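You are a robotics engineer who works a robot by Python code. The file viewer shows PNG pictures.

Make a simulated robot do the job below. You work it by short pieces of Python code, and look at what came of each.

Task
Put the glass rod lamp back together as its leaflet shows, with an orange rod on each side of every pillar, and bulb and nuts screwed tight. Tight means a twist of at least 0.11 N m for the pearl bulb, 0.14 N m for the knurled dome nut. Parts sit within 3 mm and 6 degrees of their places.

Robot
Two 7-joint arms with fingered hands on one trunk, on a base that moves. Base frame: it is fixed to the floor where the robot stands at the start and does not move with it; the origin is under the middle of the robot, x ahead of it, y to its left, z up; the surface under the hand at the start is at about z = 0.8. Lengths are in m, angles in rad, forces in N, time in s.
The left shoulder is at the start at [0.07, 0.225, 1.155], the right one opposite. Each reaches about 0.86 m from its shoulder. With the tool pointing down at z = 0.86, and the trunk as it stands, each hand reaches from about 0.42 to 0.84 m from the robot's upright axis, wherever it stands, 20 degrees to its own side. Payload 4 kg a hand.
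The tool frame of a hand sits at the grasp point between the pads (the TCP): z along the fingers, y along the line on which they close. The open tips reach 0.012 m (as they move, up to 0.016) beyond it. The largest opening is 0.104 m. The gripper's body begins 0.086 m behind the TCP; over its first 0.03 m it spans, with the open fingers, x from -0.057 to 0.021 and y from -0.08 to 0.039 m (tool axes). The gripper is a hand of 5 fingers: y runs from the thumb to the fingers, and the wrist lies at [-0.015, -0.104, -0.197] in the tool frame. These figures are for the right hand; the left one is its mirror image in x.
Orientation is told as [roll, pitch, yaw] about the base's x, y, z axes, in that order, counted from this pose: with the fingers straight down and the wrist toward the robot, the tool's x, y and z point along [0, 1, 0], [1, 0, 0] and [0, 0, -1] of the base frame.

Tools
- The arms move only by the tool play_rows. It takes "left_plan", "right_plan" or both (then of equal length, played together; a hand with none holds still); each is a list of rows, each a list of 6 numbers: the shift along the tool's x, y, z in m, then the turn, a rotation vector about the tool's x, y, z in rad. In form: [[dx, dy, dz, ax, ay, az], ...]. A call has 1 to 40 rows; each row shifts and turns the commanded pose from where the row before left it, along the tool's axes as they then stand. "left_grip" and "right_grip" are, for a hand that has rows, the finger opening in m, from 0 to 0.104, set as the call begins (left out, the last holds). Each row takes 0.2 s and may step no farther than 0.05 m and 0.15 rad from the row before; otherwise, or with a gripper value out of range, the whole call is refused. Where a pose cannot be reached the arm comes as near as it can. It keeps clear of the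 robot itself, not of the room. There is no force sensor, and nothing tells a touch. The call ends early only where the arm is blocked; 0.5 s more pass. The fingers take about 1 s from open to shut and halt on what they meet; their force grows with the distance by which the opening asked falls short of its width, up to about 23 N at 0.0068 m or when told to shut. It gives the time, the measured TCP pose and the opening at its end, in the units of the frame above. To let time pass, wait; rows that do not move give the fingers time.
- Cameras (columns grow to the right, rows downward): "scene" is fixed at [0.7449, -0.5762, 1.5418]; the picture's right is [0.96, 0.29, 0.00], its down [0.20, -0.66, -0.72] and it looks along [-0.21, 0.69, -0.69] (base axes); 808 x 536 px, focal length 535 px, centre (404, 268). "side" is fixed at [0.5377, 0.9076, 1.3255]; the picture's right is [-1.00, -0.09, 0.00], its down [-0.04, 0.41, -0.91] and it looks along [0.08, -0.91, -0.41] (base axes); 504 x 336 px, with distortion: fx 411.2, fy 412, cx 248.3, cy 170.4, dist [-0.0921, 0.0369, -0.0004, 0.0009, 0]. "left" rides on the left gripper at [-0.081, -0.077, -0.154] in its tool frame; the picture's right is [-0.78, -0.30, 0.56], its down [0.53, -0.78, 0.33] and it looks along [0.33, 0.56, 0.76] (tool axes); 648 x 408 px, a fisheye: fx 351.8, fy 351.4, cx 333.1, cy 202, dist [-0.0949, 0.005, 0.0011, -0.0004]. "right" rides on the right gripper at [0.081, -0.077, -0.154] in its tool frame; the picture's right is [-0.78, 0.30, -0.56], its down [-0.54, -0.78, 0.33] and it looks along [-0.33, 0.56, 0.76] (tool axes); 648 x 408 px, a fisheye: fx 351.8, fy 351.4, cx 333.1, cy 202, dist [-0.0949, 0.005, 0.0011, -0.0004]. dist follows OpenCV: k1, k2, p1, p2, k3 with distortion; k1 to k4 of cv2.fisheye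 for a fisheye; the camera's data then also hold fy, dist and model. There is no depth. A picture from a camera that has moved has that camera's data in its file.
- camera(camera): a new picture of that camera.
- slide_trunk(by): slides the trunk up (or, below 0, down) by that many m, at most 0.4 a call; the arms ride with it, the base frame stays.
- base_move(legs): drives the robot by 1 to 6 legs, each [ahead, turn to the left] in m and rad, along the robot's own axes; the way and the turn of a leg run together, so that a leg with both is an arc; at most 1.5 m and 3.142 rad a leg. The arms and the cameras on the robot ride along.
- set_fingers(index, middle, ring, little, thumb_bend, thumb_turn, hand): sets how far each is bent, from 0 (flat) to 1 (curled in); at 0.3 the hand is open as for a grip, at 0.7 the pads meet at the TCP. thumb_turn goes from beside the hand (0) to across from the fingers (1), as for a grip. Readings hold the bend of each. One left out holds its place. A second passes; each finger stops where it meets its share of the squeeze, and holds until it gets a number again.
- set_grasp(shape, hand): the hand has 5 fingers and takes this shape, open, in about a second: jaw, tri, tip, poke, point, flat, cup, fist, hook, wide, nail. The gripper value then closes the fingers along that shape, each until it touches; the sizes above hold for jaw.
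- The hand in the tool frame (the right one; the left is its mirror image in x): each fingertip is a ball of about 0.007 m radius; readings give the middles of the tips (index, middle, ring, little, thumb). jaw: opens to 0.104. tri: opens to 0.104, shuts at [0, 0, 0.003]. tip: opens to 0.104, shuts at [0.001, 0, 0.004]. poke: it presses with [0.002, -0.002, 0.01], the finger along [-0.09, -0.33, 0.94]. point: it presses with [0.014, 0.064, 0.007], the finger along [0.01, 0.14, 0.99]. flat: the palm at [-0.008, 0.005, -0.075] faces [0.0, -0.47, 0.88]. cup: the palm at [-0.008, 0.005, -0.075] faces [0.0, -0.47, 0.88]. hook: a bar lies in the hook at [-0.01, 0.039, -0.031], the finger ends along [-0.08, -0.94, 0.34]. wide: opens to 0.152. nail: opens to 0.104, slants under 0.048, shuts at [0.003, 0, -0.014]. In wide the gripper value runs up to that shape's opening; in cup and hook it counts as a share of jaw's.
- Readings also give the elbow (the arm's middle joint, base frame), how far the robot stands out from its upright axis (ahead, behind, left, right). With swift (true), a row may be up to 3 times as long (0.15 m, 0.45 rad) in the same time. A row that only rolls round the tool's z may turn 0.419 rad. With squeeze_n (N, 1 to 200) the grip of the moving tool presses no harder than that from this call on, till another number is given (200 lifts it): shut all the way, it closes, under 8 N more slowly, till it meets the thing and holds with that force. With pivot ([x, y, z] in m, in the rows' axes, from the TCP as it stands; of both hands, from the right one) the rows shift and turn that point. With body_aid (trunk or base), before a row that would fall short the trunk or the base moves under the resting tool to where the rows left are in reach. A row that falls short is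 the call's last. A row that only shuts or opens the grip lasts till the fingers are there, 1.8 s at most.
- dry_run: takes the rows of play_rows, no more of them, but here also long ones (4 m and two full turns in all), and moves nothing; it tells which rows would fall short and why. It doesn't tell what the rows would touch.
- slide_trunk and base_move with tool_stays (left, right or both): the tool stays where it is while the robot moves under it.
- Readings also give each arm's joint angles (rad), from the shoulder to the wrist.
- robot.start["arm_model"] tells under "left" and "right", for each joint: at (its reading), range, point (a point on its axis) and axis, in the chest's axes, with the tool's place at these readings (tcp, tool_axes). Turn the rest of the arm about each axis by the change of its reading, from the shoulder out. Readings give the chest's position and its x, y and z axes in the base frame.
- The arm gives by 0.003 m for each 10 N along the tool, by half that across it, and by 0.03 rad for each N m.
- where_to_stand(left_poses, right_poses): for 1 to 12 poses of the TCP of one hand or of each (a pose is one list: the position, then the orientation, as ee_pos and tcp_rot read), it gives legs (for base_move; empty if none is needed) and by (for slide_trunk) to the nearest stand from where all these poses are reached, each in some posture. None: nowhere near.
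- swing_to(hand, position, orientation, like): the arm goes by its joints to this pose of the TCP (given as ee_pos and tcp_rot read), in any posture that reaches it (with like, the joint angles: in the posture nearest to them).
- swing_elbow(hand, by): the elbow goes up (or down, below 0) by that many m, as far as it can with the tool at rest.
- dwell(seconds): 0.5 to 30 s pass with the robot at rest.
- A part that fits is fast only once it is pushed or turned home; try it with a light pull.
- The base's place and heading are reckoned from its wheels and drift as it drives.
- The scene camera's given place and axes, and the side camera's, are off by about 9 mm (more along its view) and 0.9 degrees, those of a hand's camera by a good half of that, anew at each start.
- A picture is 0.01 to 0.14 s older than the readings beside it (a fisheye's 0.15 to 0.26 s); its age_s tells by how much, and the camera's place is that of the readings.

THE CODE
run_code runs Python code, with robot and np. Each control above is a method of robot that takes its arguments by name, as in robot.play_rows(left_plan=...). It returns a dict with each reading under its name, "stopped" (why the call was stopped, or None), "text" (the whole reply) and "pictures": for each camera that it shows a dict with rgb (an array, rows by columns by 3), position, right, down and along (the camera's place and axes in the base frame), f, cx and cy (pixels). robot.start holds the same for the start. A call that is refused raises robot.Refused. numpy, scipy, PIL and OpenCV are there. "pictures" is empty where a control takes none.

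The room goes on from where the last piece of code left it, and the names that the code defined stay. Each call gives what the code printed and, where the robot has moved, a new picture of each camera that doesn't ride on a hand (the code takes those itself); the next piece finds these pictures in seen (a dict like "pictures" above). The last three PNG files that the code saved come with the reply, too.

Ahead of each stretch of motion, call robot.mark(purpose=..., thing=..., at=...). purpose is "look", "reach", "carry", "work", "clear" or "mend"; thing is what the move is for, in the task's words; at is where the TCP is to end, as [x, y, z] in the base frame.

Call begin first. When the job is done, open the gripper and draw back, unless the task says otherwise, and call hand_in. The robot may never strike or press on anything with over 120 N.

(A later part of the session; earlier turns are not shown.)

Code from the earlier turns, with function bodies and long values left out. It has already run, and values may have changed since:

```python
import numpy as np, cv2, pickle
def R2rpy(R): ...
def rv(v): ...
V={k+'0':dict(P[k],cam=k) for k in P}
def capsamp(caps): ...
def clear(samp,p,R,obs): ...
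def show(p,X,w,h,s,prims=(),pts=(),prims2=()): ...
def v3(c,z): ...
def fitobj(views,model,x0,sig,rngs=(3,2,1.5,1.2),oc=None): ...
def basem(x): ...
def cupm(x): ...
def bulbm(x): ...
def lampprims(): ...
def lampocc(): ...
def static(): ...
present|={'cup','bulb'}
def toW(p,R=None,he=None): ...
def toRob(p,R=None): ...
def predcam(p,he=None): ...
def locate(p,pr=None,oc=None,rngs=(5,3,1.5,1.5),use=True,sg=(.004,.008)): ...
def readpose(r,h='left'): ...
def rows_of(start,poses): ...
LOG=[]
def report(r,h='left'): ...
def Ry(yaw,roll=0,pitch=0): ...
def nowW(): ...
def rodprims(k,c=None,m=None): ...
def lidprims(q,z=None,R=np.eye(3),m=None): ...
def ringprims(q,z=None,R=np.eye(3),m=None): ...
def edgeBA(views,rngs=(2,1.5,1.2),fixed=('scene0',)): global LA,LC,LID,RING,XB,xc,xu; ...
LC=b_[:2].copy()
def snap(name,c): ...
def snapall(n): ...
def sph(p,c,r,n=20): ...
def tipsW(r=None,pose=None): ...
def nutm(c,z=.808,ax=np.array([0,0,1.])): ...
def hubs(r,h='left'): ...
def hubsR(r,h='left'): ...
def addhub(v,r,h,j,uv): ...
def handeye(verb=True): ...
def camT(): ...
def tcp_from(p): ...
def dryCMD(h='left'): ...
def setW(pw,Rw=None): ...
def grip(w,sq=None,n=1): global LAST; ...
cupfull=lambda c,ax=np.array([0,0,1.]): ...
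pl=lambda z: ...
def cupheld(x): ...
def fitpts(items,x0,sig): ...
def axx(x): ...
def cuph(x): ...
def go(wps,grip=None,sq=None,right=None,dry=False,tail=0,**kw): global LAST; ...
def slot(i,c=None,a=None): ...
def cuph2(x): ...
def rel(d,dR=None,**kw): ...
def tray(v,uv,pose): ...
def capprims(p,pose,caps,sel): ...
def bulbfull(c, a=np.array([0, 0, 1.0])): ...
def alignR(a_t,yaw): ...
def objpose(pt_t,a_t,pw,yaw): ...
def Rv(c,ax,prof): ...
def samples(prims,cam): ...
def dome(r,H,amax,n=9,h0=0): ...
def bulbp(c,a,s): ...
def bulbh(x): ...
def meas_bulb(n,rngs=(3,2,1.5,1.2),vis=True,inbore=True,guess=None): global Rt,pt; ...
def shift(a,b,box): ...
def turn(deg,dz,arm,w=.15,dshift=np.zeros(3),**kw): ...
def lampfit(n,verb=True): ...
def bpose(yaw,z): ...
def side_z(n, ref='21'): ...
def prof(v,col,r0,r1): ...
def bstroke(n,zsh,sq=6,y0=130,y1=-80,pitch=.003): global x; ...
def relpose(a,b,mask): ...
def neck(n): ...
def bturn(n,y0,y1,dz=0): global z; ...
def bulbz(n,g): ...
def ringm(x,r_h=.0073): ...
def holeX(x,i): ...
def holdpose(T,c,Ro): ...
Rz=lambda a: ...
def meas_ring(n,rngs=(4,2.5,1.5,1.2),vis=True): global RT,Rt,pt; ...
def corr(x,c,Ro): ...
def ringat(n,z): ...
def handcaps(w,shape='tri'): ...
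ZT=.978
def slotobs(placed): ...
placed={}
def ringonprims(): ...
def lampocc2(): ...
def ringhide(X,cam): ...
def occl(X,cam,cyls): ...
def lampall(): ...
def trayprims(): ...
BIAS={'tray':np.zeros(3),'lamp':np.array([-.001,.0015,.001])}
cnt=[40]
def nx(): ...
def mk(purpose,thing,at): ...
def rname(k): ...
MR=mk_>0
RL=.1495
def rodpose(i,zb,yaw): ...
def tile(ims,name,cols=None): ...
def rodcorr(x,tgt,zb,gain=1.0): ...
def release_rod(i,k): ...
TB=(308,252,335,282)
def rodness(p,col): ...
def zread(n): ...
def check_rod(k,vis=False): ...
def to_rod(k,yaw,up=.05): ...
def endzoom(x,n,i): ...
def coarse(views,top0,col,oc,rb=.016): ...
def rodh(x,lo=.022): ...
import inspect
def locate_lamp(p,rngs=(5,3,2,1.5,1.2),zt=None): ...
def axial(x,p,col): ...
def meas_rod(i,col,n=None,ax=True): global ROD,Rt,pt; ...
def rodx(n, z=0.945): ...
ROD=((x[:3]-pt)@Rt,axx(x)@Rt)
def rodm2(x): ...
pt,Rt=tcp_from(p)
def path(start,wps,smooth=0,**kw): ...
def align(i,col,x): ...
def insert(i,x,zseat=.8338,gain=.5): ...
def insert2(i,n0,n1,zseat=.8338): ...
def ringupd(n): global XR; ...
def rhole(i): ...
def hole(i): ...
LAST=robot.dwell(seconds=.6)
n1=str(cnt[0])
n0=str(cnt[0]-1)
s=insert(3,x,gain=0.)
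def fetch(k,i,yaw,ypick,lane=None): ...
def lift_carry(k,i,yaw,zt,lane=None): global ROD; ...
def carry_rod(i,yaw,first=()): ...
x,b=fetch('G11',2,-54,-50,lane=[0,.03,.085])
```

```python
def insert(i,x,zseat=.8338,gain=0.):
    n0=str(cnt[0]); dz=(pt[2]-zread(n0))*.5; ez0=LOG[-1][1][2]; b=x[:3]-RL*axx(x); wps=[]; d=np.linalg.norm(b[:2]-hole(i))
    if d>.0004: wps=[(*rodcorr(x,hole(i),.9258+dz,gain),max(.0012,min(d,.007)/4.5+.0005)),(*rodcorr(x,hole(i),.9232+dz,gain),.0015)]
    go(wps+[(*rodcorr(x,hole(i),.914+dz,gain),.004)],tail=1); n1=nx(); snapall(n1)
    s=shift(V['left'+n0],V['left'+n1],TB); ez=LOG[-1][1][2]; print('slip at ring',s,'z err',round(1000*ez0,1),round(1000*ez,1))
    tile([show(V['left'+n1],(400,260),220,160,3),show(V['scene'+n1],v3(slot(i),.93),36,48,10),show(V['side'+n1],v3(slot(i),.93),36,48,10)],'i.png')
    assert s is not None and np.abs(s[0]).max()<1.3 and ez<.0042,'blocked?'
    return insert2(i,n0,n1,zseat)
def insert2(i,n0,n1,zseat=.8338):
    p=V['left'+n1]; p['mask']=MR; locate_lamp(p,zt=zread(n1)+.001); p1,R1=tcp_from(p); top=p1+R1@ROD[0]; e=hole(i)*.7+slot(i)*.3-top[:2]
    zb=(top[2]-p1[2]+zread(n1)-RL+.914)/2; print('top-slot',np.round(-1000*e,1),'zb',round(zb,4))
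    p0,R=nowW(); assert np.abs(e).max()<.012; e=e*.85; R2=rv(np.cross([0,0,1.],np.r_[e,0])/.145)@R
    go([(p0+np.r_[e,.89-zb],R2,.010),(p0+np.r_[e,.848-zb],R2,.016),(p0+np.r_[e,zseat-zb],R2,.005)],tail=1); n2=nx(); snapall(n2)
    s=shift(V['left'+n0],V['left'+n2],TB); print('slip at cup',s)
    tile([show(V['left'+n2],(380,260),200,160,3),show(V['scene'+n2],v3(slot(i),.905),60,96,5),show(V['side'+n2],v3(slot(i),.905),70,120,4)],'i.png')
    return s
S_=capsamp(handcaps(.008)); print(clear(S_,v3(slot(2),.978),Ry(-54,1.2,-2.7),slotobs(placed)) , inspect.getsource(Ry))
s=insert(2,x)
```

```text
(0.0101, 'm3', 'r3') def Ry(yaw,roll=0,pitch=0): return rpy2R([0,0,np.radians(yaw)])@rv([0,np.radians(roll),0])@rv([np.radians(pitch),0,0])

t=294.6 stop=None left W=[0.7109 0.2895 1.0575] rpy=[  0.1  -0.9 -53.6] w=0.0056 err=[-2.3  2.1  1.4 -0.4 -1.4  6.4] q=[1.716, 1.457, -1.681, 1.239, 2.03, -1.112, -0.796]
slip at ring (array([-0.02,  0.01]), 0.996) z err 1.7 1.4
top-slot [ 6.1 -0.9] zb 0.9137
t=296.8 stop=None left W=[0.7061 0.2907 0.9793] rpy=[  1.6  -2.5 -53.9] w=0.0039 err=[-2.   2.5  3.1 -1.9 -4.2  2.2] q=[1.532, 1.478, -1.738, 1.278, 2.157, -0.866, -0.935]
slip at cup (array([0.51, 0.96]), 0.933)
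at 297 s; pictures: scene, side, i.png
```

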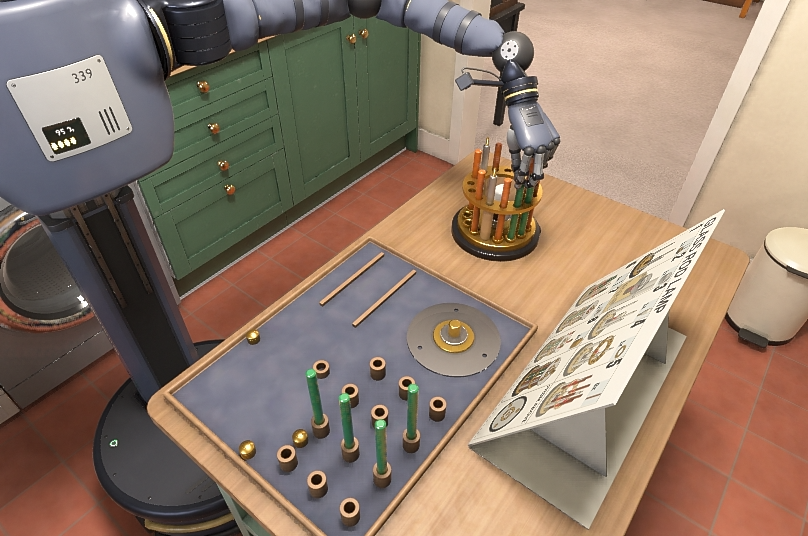

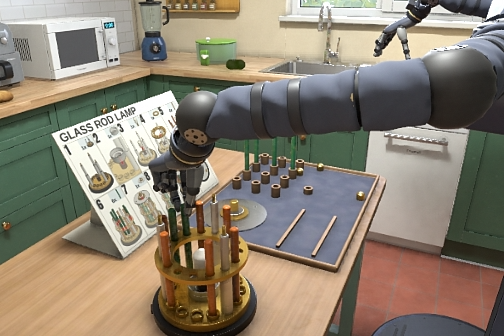

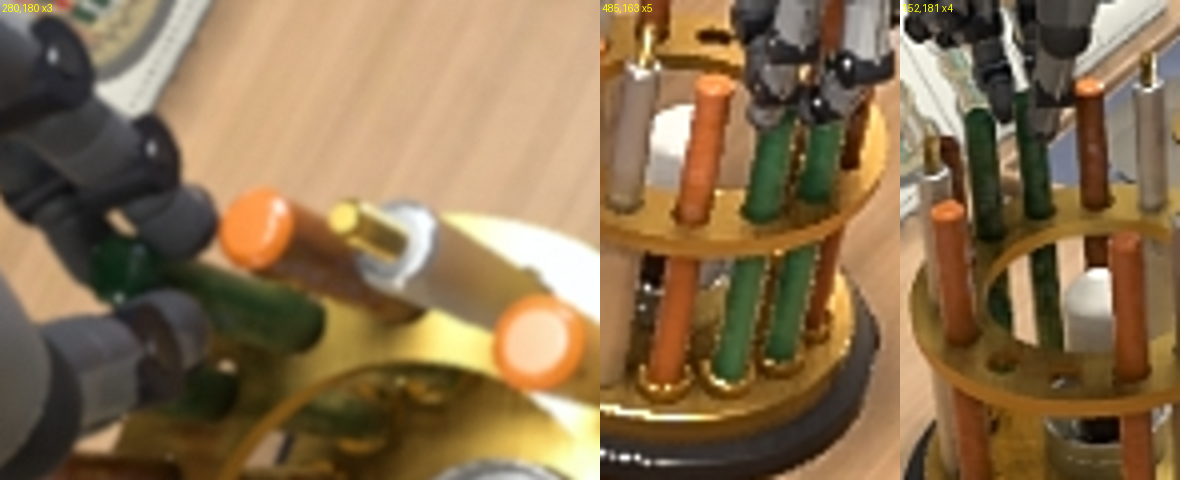

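```python
assert np.abs(s[0]).max()<1.3
release_rod(2,'G11')
x,b=fetch('G12',7,66,0,lane=[0,.03,.085])
```

```text
t=298.2 stop=None left W=[0.7063 0.2907 0.9793] rpy=[  1.6  -2.5 -53.9] w=0.0289 err=[-1.8  2.5  3.1 -1.9 -4.2  2.2] q=[1.532, 1.478, -1.738, 1.278, 2.157, -0.866, -0.935]
  tips [[-0.009, 0.0224, 0.004], [0.0087, 0.0216, 0.0044], [0.0247, -0.0074, -0.0556], [0.0356, -0.0092, -0.0635], [0.0004, -0.0225, 0.0028]] [0.58, 0.58, 0.96, 0.97, 0.58, 1.0]
t=301.9 stop=None left W=[ 0.6414 -0.1961  0.9558] rpy=[ 0.2 -0.2  0.3] w=0.0291 err=[ 0.1  0.6  3.3  3.8 -4.   5.9] q=[1.553, 0.351, -1.801, 1.36, 0.935, -1.328, 1.635]
  fit [(125, 0.38)]
G12 rod in tool [-0.3 -1.3] TCP z 0.9577 0.9543 bias [-0.1  0.8  1.8]
t=303.2 stop=None left W=[ 0.6414 -0.196   0.9562] rpy=[ 0.1 -0.2  0.2] w=0.0035 err=[ 0.1  0.7  3.7  1.8 -4.   3.9] q=[1.555, 0.351, -1.799, 1.361, 0.935, -1.328, 1.634]
  tips [[-0.009, 0.0069, 0.0046], [0.0097, 0.0089, 0.0036], [0.025, -0.0077, -0.0557], [0.0364, -0.009, -0.061], [-0.0005, -0.0131, 0.0031]] [0.68, 0.69, 0.96, 0.97, 0.67, 1.0]
t=309.4 stop=None left W=[0.6939 0.4008 1.0726] rpy=[-0.  -0.9 66.1] w=0.0057 err=[-4.3  1.7  0.5 -0.2 -0.   1. ] q=[1.733, 1.45, -1.663, 1.485, 0.923, -1.674, 1.588]
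ring [ 0.4 -0.5  0. ] [ 0.   -0.12 -0.18]
  fit [(48, 0.13), (64, 0.2), (64, 0.21)]
cam corr [-0.4 -0.7 -0.  -0.3 -0.1  0.1] top-slot [-3.7 -0.6] bottom-hole [-1.3 -3. ] zb 0.9278 in tool [ 1.6 -0.9 -4.1] [1.57 1.28] bias [-3.5  1.5  1.1]
at 309 s; pictures: scene, side, h.png, e.png
```

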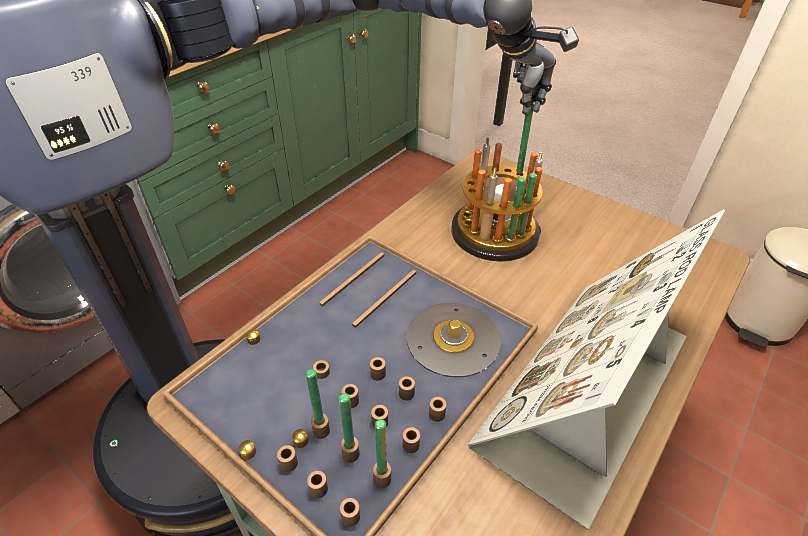

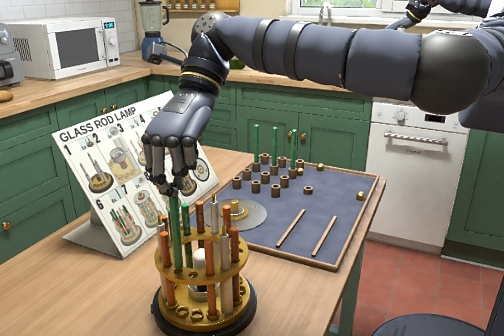

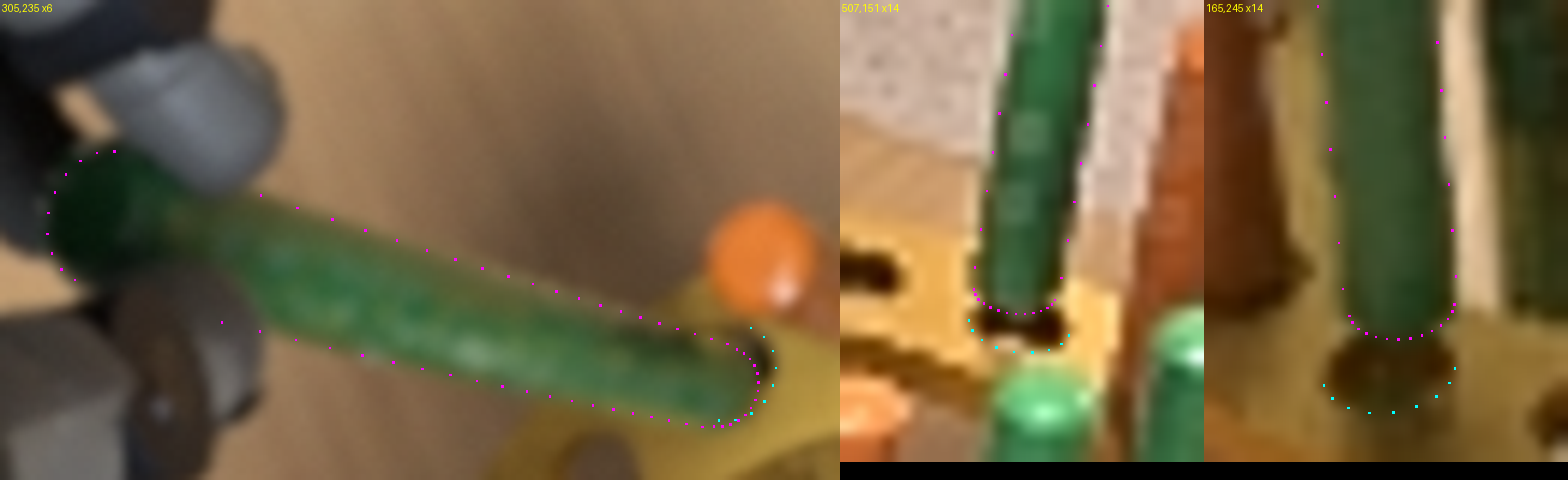

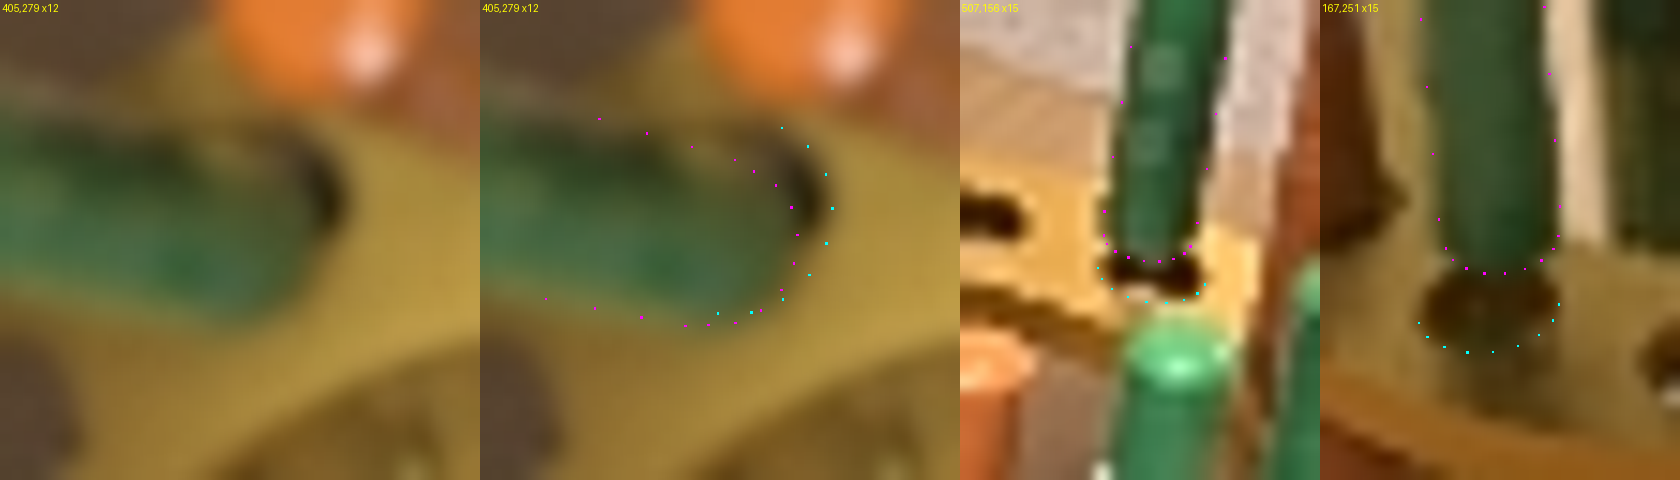

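```python
s=insert(7,x)
```

```text
t=311.3 stop=None left W=[0.6968 0.403  1.059 ] rpy=[-0.  -0.9 66.2] w=0.0055 err=[-2.6  1.   0.3 -0.2 -0.   3. ] q=[1.705, 1.449, -1.672, 1.473, 0.925, -1.639, 1.602]
slip at ring (array([ 0.05, -0.  ]), 0.993) z err 0.5 0.3
top-slot [-2.   2.4] zb 0.9138
t=313.6 stop=None left W=[0.6993 0.4019 0.9802] rpy=[ 0.7 -1.4 66.2] w=0.0055 err=[-1.9  1.9  1.4 -1.4 -4.7  3.2] q=[1.539, 1.417, -1.73, 1.447, 0.918, -1.475, 1.737]
slip at cup (array([ 0.16, -0.12]), 0.986)
at 314 s; pictures: scene, side, i.png
```

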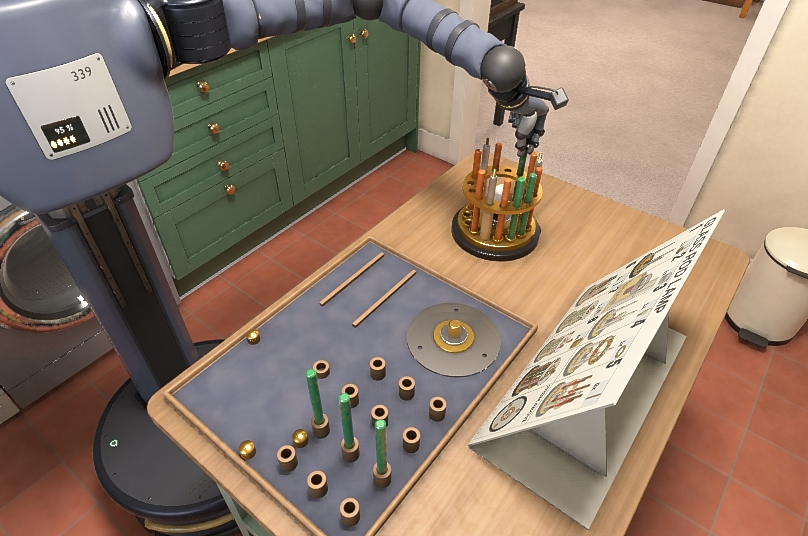

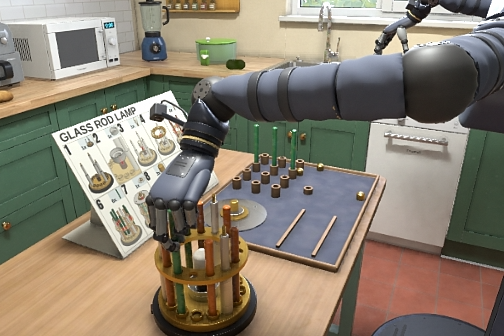

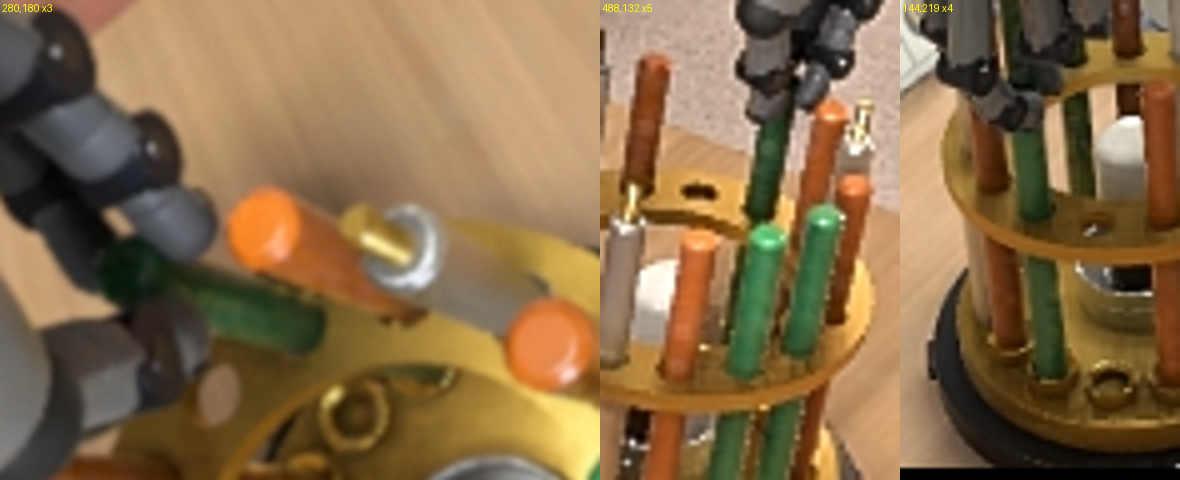

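```python
assert np.abs(s[0]).max()<1.3
release_rod(7,'G12')
x,b=fetch('G22',8,85,0,lane=[0,.03,.085])
```

```text
t=315.3 stop=None left W=[0.6994 0.4018 0.9805] rpy=[ 0.7 -1.4 66.2] w=0.0291 err=[-1.8  1.8  1.7 -1.4 -4.7  3.2] q=[1.539, 1.417, -1.73, 1.447, 0.918, -1.475, 1.737]
  tips [[-0.009, 0.0213, 0.0041], [0.0083, 0.0216, 0.004], [0.0245, -0.0072, -0.0566], [0.036, -0.0078, -0.0629], [0.0003, -0.0228, 0.0034]] [0.58, 0.59, 0.96, 0.97, 0.59, 1.0]
t=319.9 stop=None left W=[ 0.6152 -0.2581  0.9534] rpy=[-0.1  0.1 -0. ] w=0.0291 err=[-1.   0.8  1.2 -1.2  1.  -0.1] q=[1.471, 0.176, -1.702, 1.203, 0.874, -1.386, 1.618]
  fit [(107, 0.25)]
G22 rod in tool [0.9 1.3] TCP z 0.9574 0.9531 bias [-1.2  0.2  1. ]
t=321.6 stop=None left W=[ 0.6152 -0.2582  0.9537] rpy=[-0.2 -0.  -0. ] w=0.0052 err=[-1.   0.7  1.5 -3.2 -0.  -0.1] q=[1.473, 0.176, -1.702, 1.204, 0.874, -1.386, 1.62]
  tips [[-0.0091, 0.0091, 0.0037], [0.0094, 0.0092, 0.0038], [0.0251, -0.0074, -0.0599], [0.0362, -0.0087, -0.0657], [0.0007, -0.0109, 0.0026]] [0.68, 0.68, 0.98, 0.99, 0.67, 1.0]
t=328.0 stop=None left W=[0.67   0.4066 1.0727] rpy=[-0.2 -0.6 85. ] w=0.0036 err=[-2.5  1.8  1.8 -5.4 -2.5  0.3] q=[1.977, 1.405, -1.962, 1.456, 1.016, -1.831, 1.892]
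ring [ 0.4 -0.5  0.1] [ 0.04 -0.18 -0.21]
  axial weak 0.07145877182483673
  fit [(45, 0.28), (62, 0.17), (58, 0.27)]
cam corr [-1.5 -0.4 -0.  -0.1  0.1  0. ] top-slot [-1.   0.4] bottom-hole [-2.9 -1.2] zb 0.9273 in tool [ 1.   1.6 -4.1] [-0.62  1.44] bias [-2.1  0.7  1.8]
at 328 s; pictures: scene, side, h.png, e.png
```

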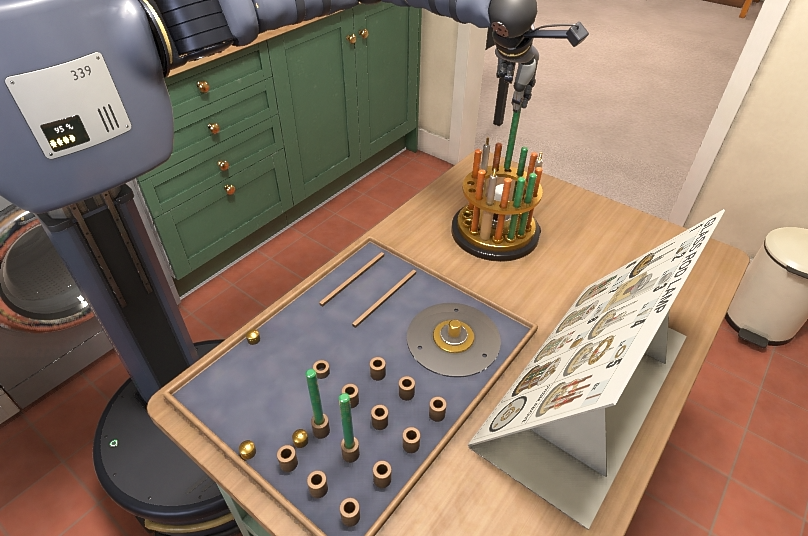

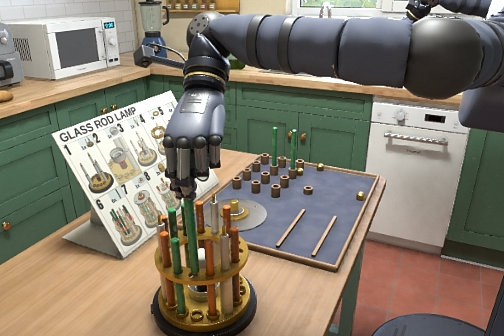

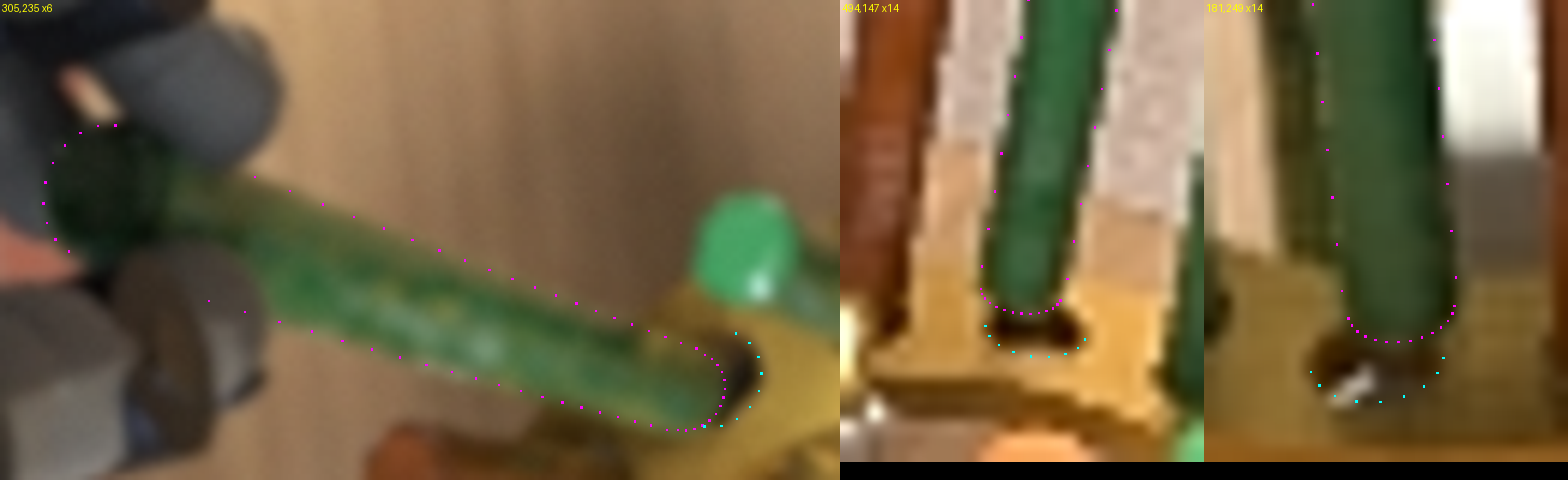

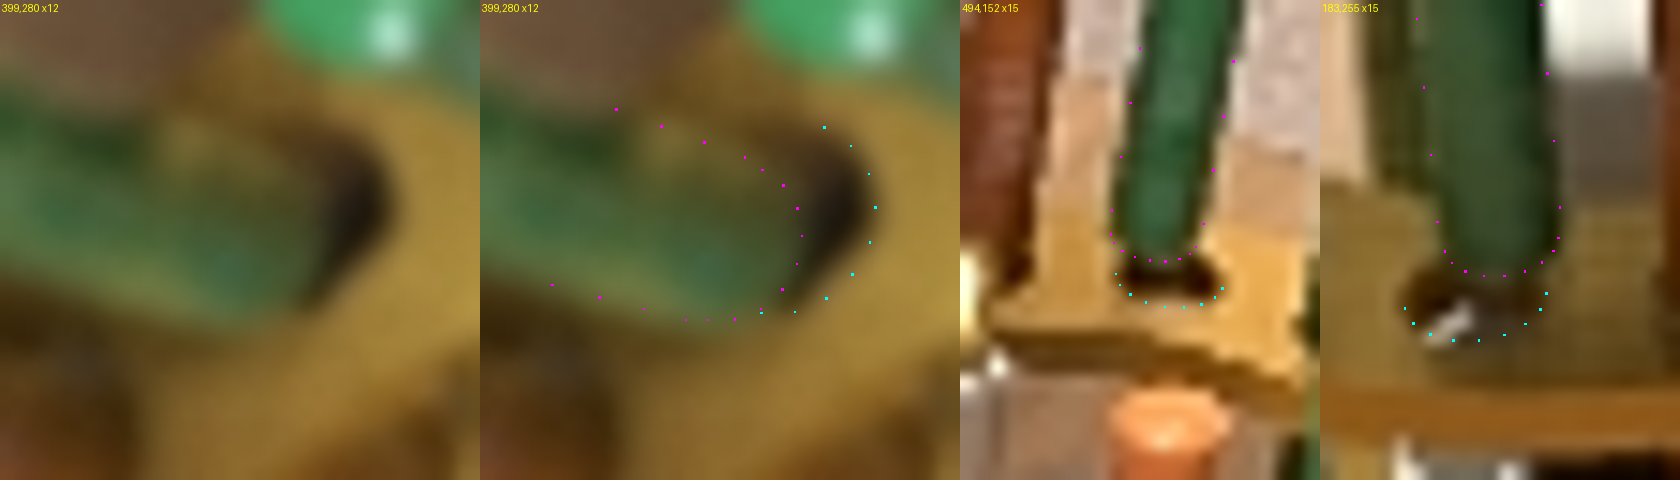

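```python
s=insert(8,x)
```

```text
t=330.1 stop=None left W=[0.673  0.4071 1.0589] rpy=[-0.1 -0.6 84.9] w=0.0036 err=[-2.4  1.1  0.9 -4.3 -0.6 -1.7] q=[1.946, 1.4, -1.969, 1.445, 1.021, -1.796, 1.908]
slip at ring (array([-0.  , -0.01]), 0.993) z err 1.8 0.9
top-slot [1.5 1.4] zb 0.9133
t=332.2 stop=None left W=[0.6736 0.4051 0.9791] rpy=[-0.7 -1.5 85.1] w=0.0036 err=[-0.5  0.3  0.5  1.5 -4.   1.1] q=[1.763, 1.381, -2.009, 1.442, 1.03, -1.618, 2.053]
slip at cup (array([0.54, 0.13]), 0.965)
at 332 s; pictures: scene, side, i.png
```

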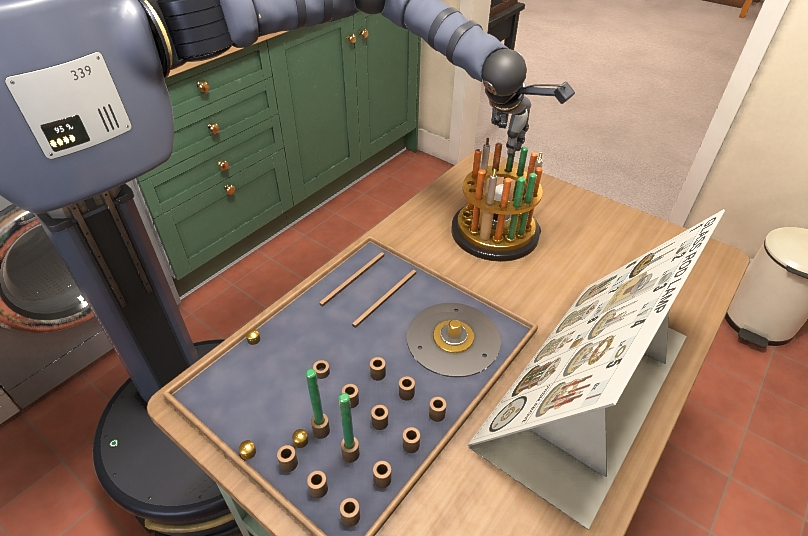

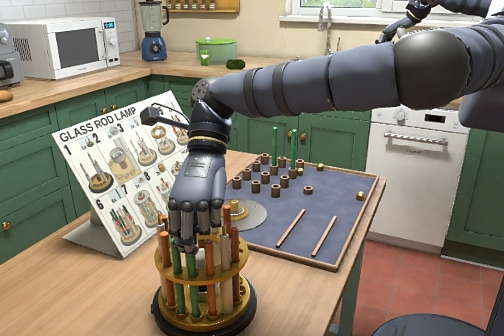

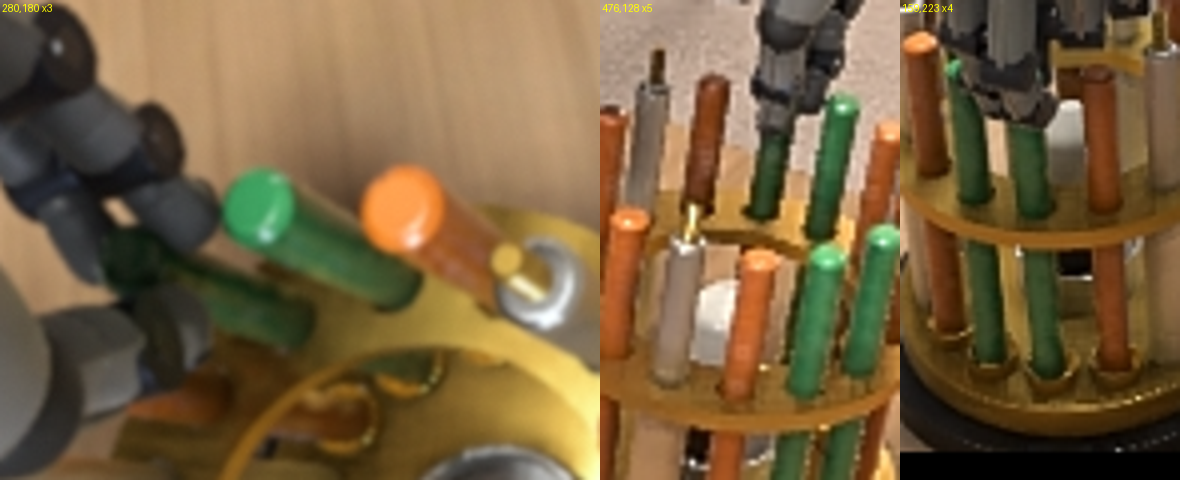

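```python
assert np.abs(s[0]).max()<1.3
S_=capsamp(handcaps(.008)); S2=capsamp(handcaps(.03))
for i_,pl in ((12,list(placed)+[8]),(13,list(placed)+[8,12])):
    for yw in (-30,-20,-10,0,10,20,28,36): print(i_,yw,clear(S_,v3(slot(i_),.978),Ry(yw),slotobs(pl)),clear(S2,v3(slot(i_),.978),Ry(yw),slotobs(pl)))
release_rod(8,'G22')
x,b=fetch('G20',12,-20,-20,lane=[0,.03,.085])
```

```text
12 -30 (0.0099, 't3', 'r11') (0.0099, 'i2', 'r14')
12 -20 (0.0105, 'm3', 'r11') (0.0106, 'l1', 'B')
12 -10 (0.008, 'm3', 'r11') (0.0093, 'l1', 'B')
12 0 (0.0056, 'm3', 'r11') (0.0108, 'l1', 'B')
12 10 (0.0032, 'm3', 'r11') (0.0083, 'm3', 'r11')
12 20 (0.0011, 'm3', 'r11') (0.0043, 'm3', 'r11')
12 28 (-0.001, 'm3', 'r11') (0.001, 'm3', 'r11')
12 36 (-0.0035, 'm3', 'r11') (-0.0023, 'm3', 'r11')
13 -30 (-0.0033, 'i3', 'r14') (-0.0131, 'i3', 'r14')
13 -20 (-0.0043, 'i3', 'r14') (-0.0098, 'i3', 'r14')
13 -10 (-0.0039, 'i3', 'r14') (-0.0059, 'i3', 'r14')
13 0 (-0.0023, 'i3', 'r14') (-0.0018, 'i3', 'r14')
13 10 (0.0001, 'i3', 'r14') (0.0024, 'i3', 'r14')
13 20 (0.0022, 'i3', 'r14') (0.0064, 'i3', 'r14')
13 28 (0.004, 'i3', 'r14') (0.0096, 'i3', 'r14')
13 36 (0.0028, 'm3', 'r12') (0.0075, 'm3', 'r12')
t=333.9 stop=None left W=[0.6734 0.4052 0.9796] rpy=[-0.7 -1.5 85.1] w=0.0286 err=[-0.7  0.4  1.   1.5 -4.   1.1] q=[1.763, 1.381, -2.009, 1.442, 1.03, -1.62, 2.053]
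  tips [[-0.0089, 0.0229, 0.0043], [0.0086, 0.0229, 0.0039], [0.0252, -0.0058, -0.0559], [0.0357, -0.0088, -0.0626], [0.0001, -0.0224, 0.0034]] [0.58, 0.58, 0.95, 0.96, 0.59, 1.0]
t=338.4 stop=None left W=[ 0.5024 -0.2146  0.9553] rpy=[ -0.   -0.2 -20. ] w=0.0286 err=[-2.5  0.4  2.2 -1.2 -2.8 -0. ] q=[1.634, 0.367, -1.902, 1.81, 0.88, -1.309, 1.747]
  fit [(96, 0.15)]
G20 rod in tool [1.  1.2] TCP z 0.957 0.9556 bias [-2.6 -0.1  2.5]
t=339.7 stop=None left W=[ 0.5026 -0.215   0.9556] rpy=[  0.   -0.2 -19.8] w=0.0036 err=[-2.3 -0.   2.5 -0.6 -4.1  3. ] q=[1.635, 0.367, -1.901, 1.81, 0.881, -1.309, 1.747]
  tips [[-0.0088, 0.0066, 0.0041], [0.0088, 0.0101, 0.0041], [0.0252, -0.0067, -0.0565], [0.0368, -0.0077, -0.0625], [-0.0007, -0.0139, 0.0026]] [0.69, 0.68, 0.95, 0.97, 0.67, 1.0]
t=345.5 stop=None left W=[0.6043 0.3361 1.0734] rpy=[ -0.   -0.9 -20. ] w=0.0036 err=[-3.   0.1  0.  -0.2 -0.  -0. ] q=[2.096, 1.911, -1.817, 1.869, 1.429, -1.201, 0.079]
ring [ 0.4 -0.4  0. ] [ 0.03 -0.05 -0.21]
  fit [(52, 0.3), (64, 0.23), (46, 0.26)]
cam corr [ 0.5 -0.7  0.   0.   0.  -0.1] top-slot [0.1 0.2] bottom-hole [-1.2  5.5] zb 0.9299 in tool [ 2.1  1.3 -4.7] [-1.79  1.76] bias [-2.9 -0.6  1.2]
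at 346 s; pictures: scene, side, h.png, e.png
```

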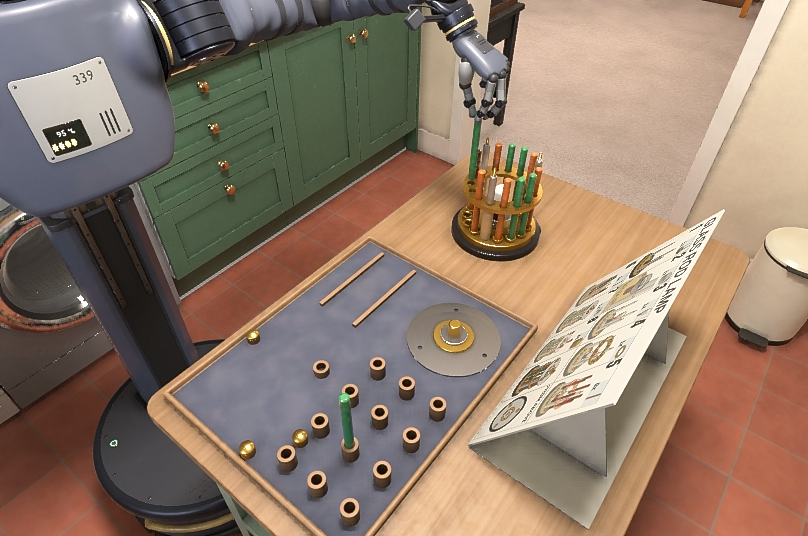

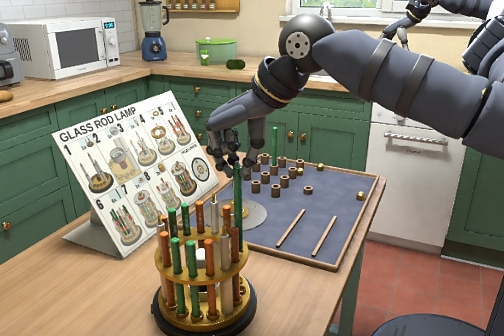

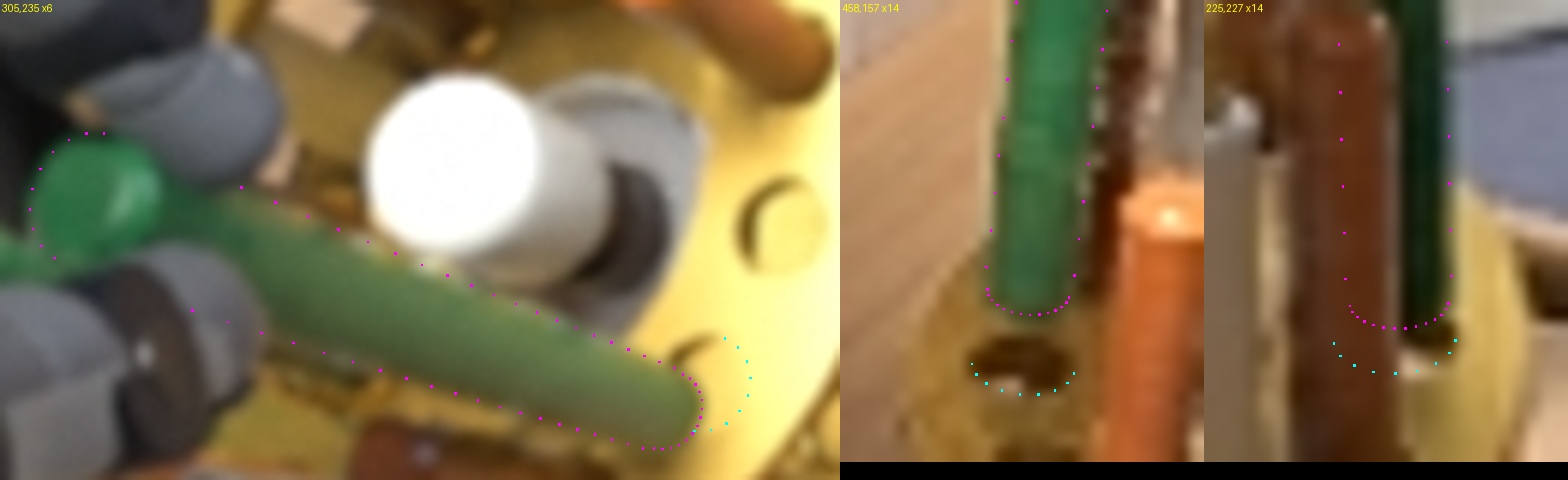

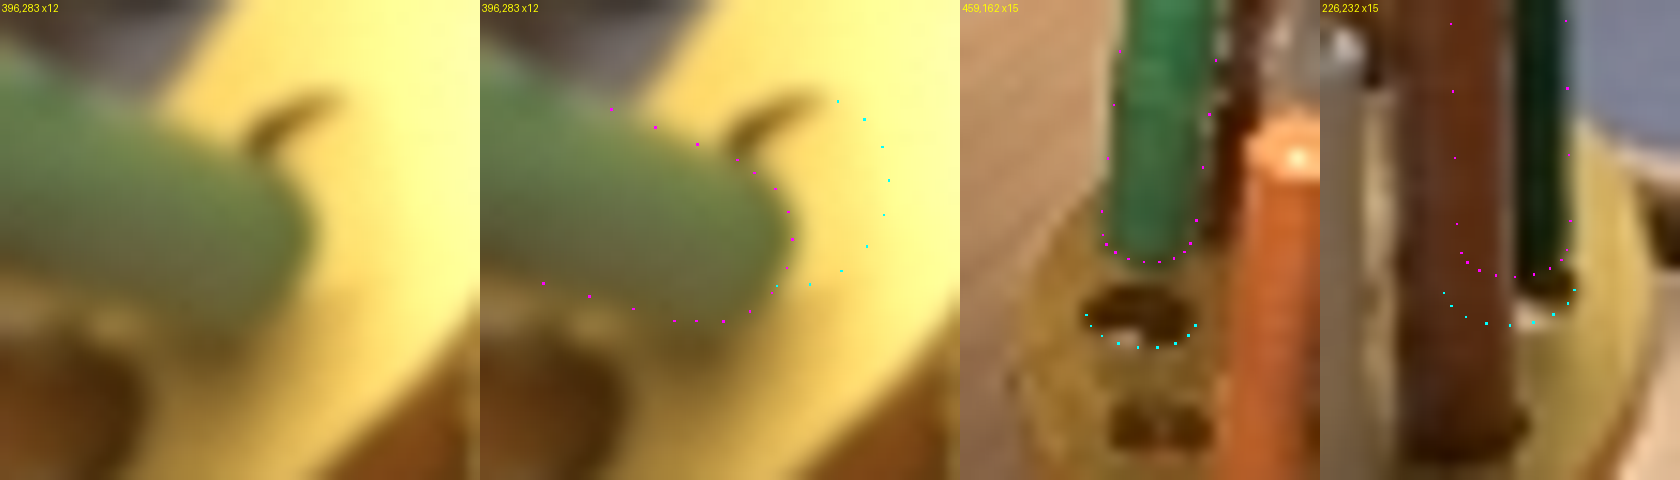

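```python
s=insert(12,x)
```

```text
t=347.6 stop=None left W=[0.6051 0.3315 1.0621] rpy=[ -0.   -1.1 -20. ] w=0.0038 err=[-3.4  1.   4.1 -1.6 -3.8 -0. ] q=[2.075, 1.913, -1.847, 1.88, 1.415, -1.152, 0.094]
slip at ring (array([-0.6 ,  0.09]), 0.888) z err 0.0 4.1
top-slot [ 2.  -4.1] zb 0.9153
t=350.1 stop=None left W=[0.6048 0.336  0.9783] rpy=[ -1.2  -2.  -20.1] w=0.0001 err=[-2.1  2.   1.7 -3.  -0.2 -1.6] q=[2.032, 1.958, -2.063, 1.855, 1.372, -0.878, 0.063]
slip at cup (array([ 3.22, -6.14]), 0.525)
at 350 s; pictures: scene, side, i.png
```

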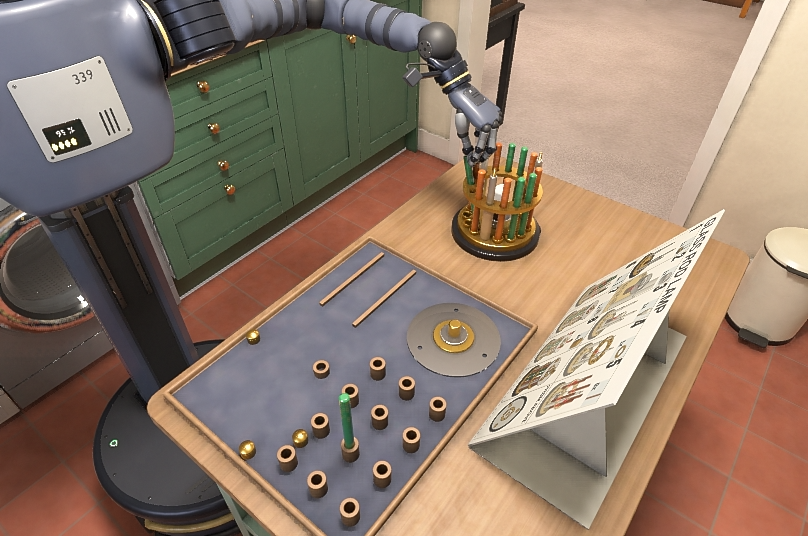

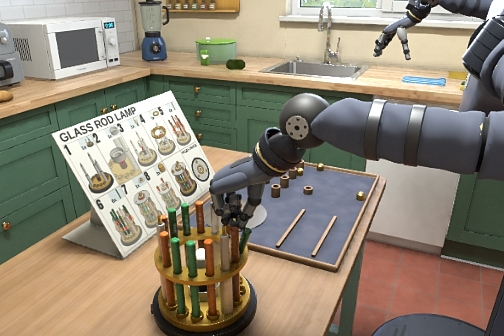

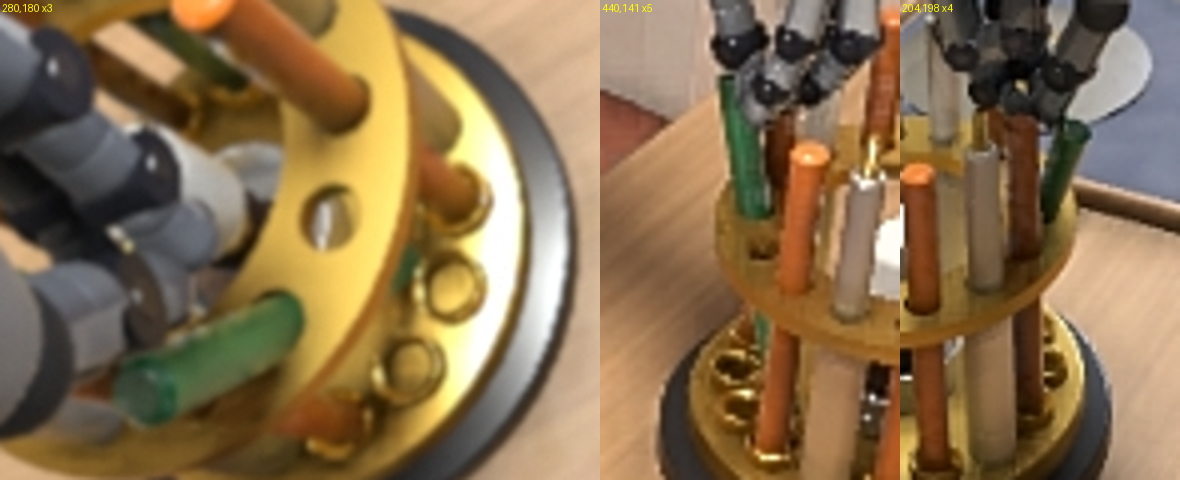

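```python
n=nx(); snapall(n); i=12
tile([show(V['scene'+n],v3(slot(i),.905),70,100,9),show(V['side'+n],v3(slot(i),.905),70,120,8)],'s.png')
show(V['left'+n],(385,265),240,190,6).save('l.png')
print(LAST['left_fingertips']); lampfit(n); ringupd(n)
n1=str(cnt[0]-2); tile([show(V['left'+n1],(400,260),220,160,3),show(V['scene'+n1],v3(slot(i),.93),36,48,10),show(V['side'+n1],v3(slot(i),.93),36,48,10)],'i.png')
```

```text
[[-0.0085, 0.0027, 0.0037], [0.0093, 0.004, 0.0028], [0.0253, -0.0054, -0.0634], [0.0359, -0.0082, -0.0683], [0.0009, -0.0029, 0.0022]]
lamp moved by [-0.   0.3] mm -0.09 deg
ring [ 0.8 -0.1 -0. ] [ 0.22 -0.23 -0.55]
at 350 s; pictures: s.png, l.png, i.png
```

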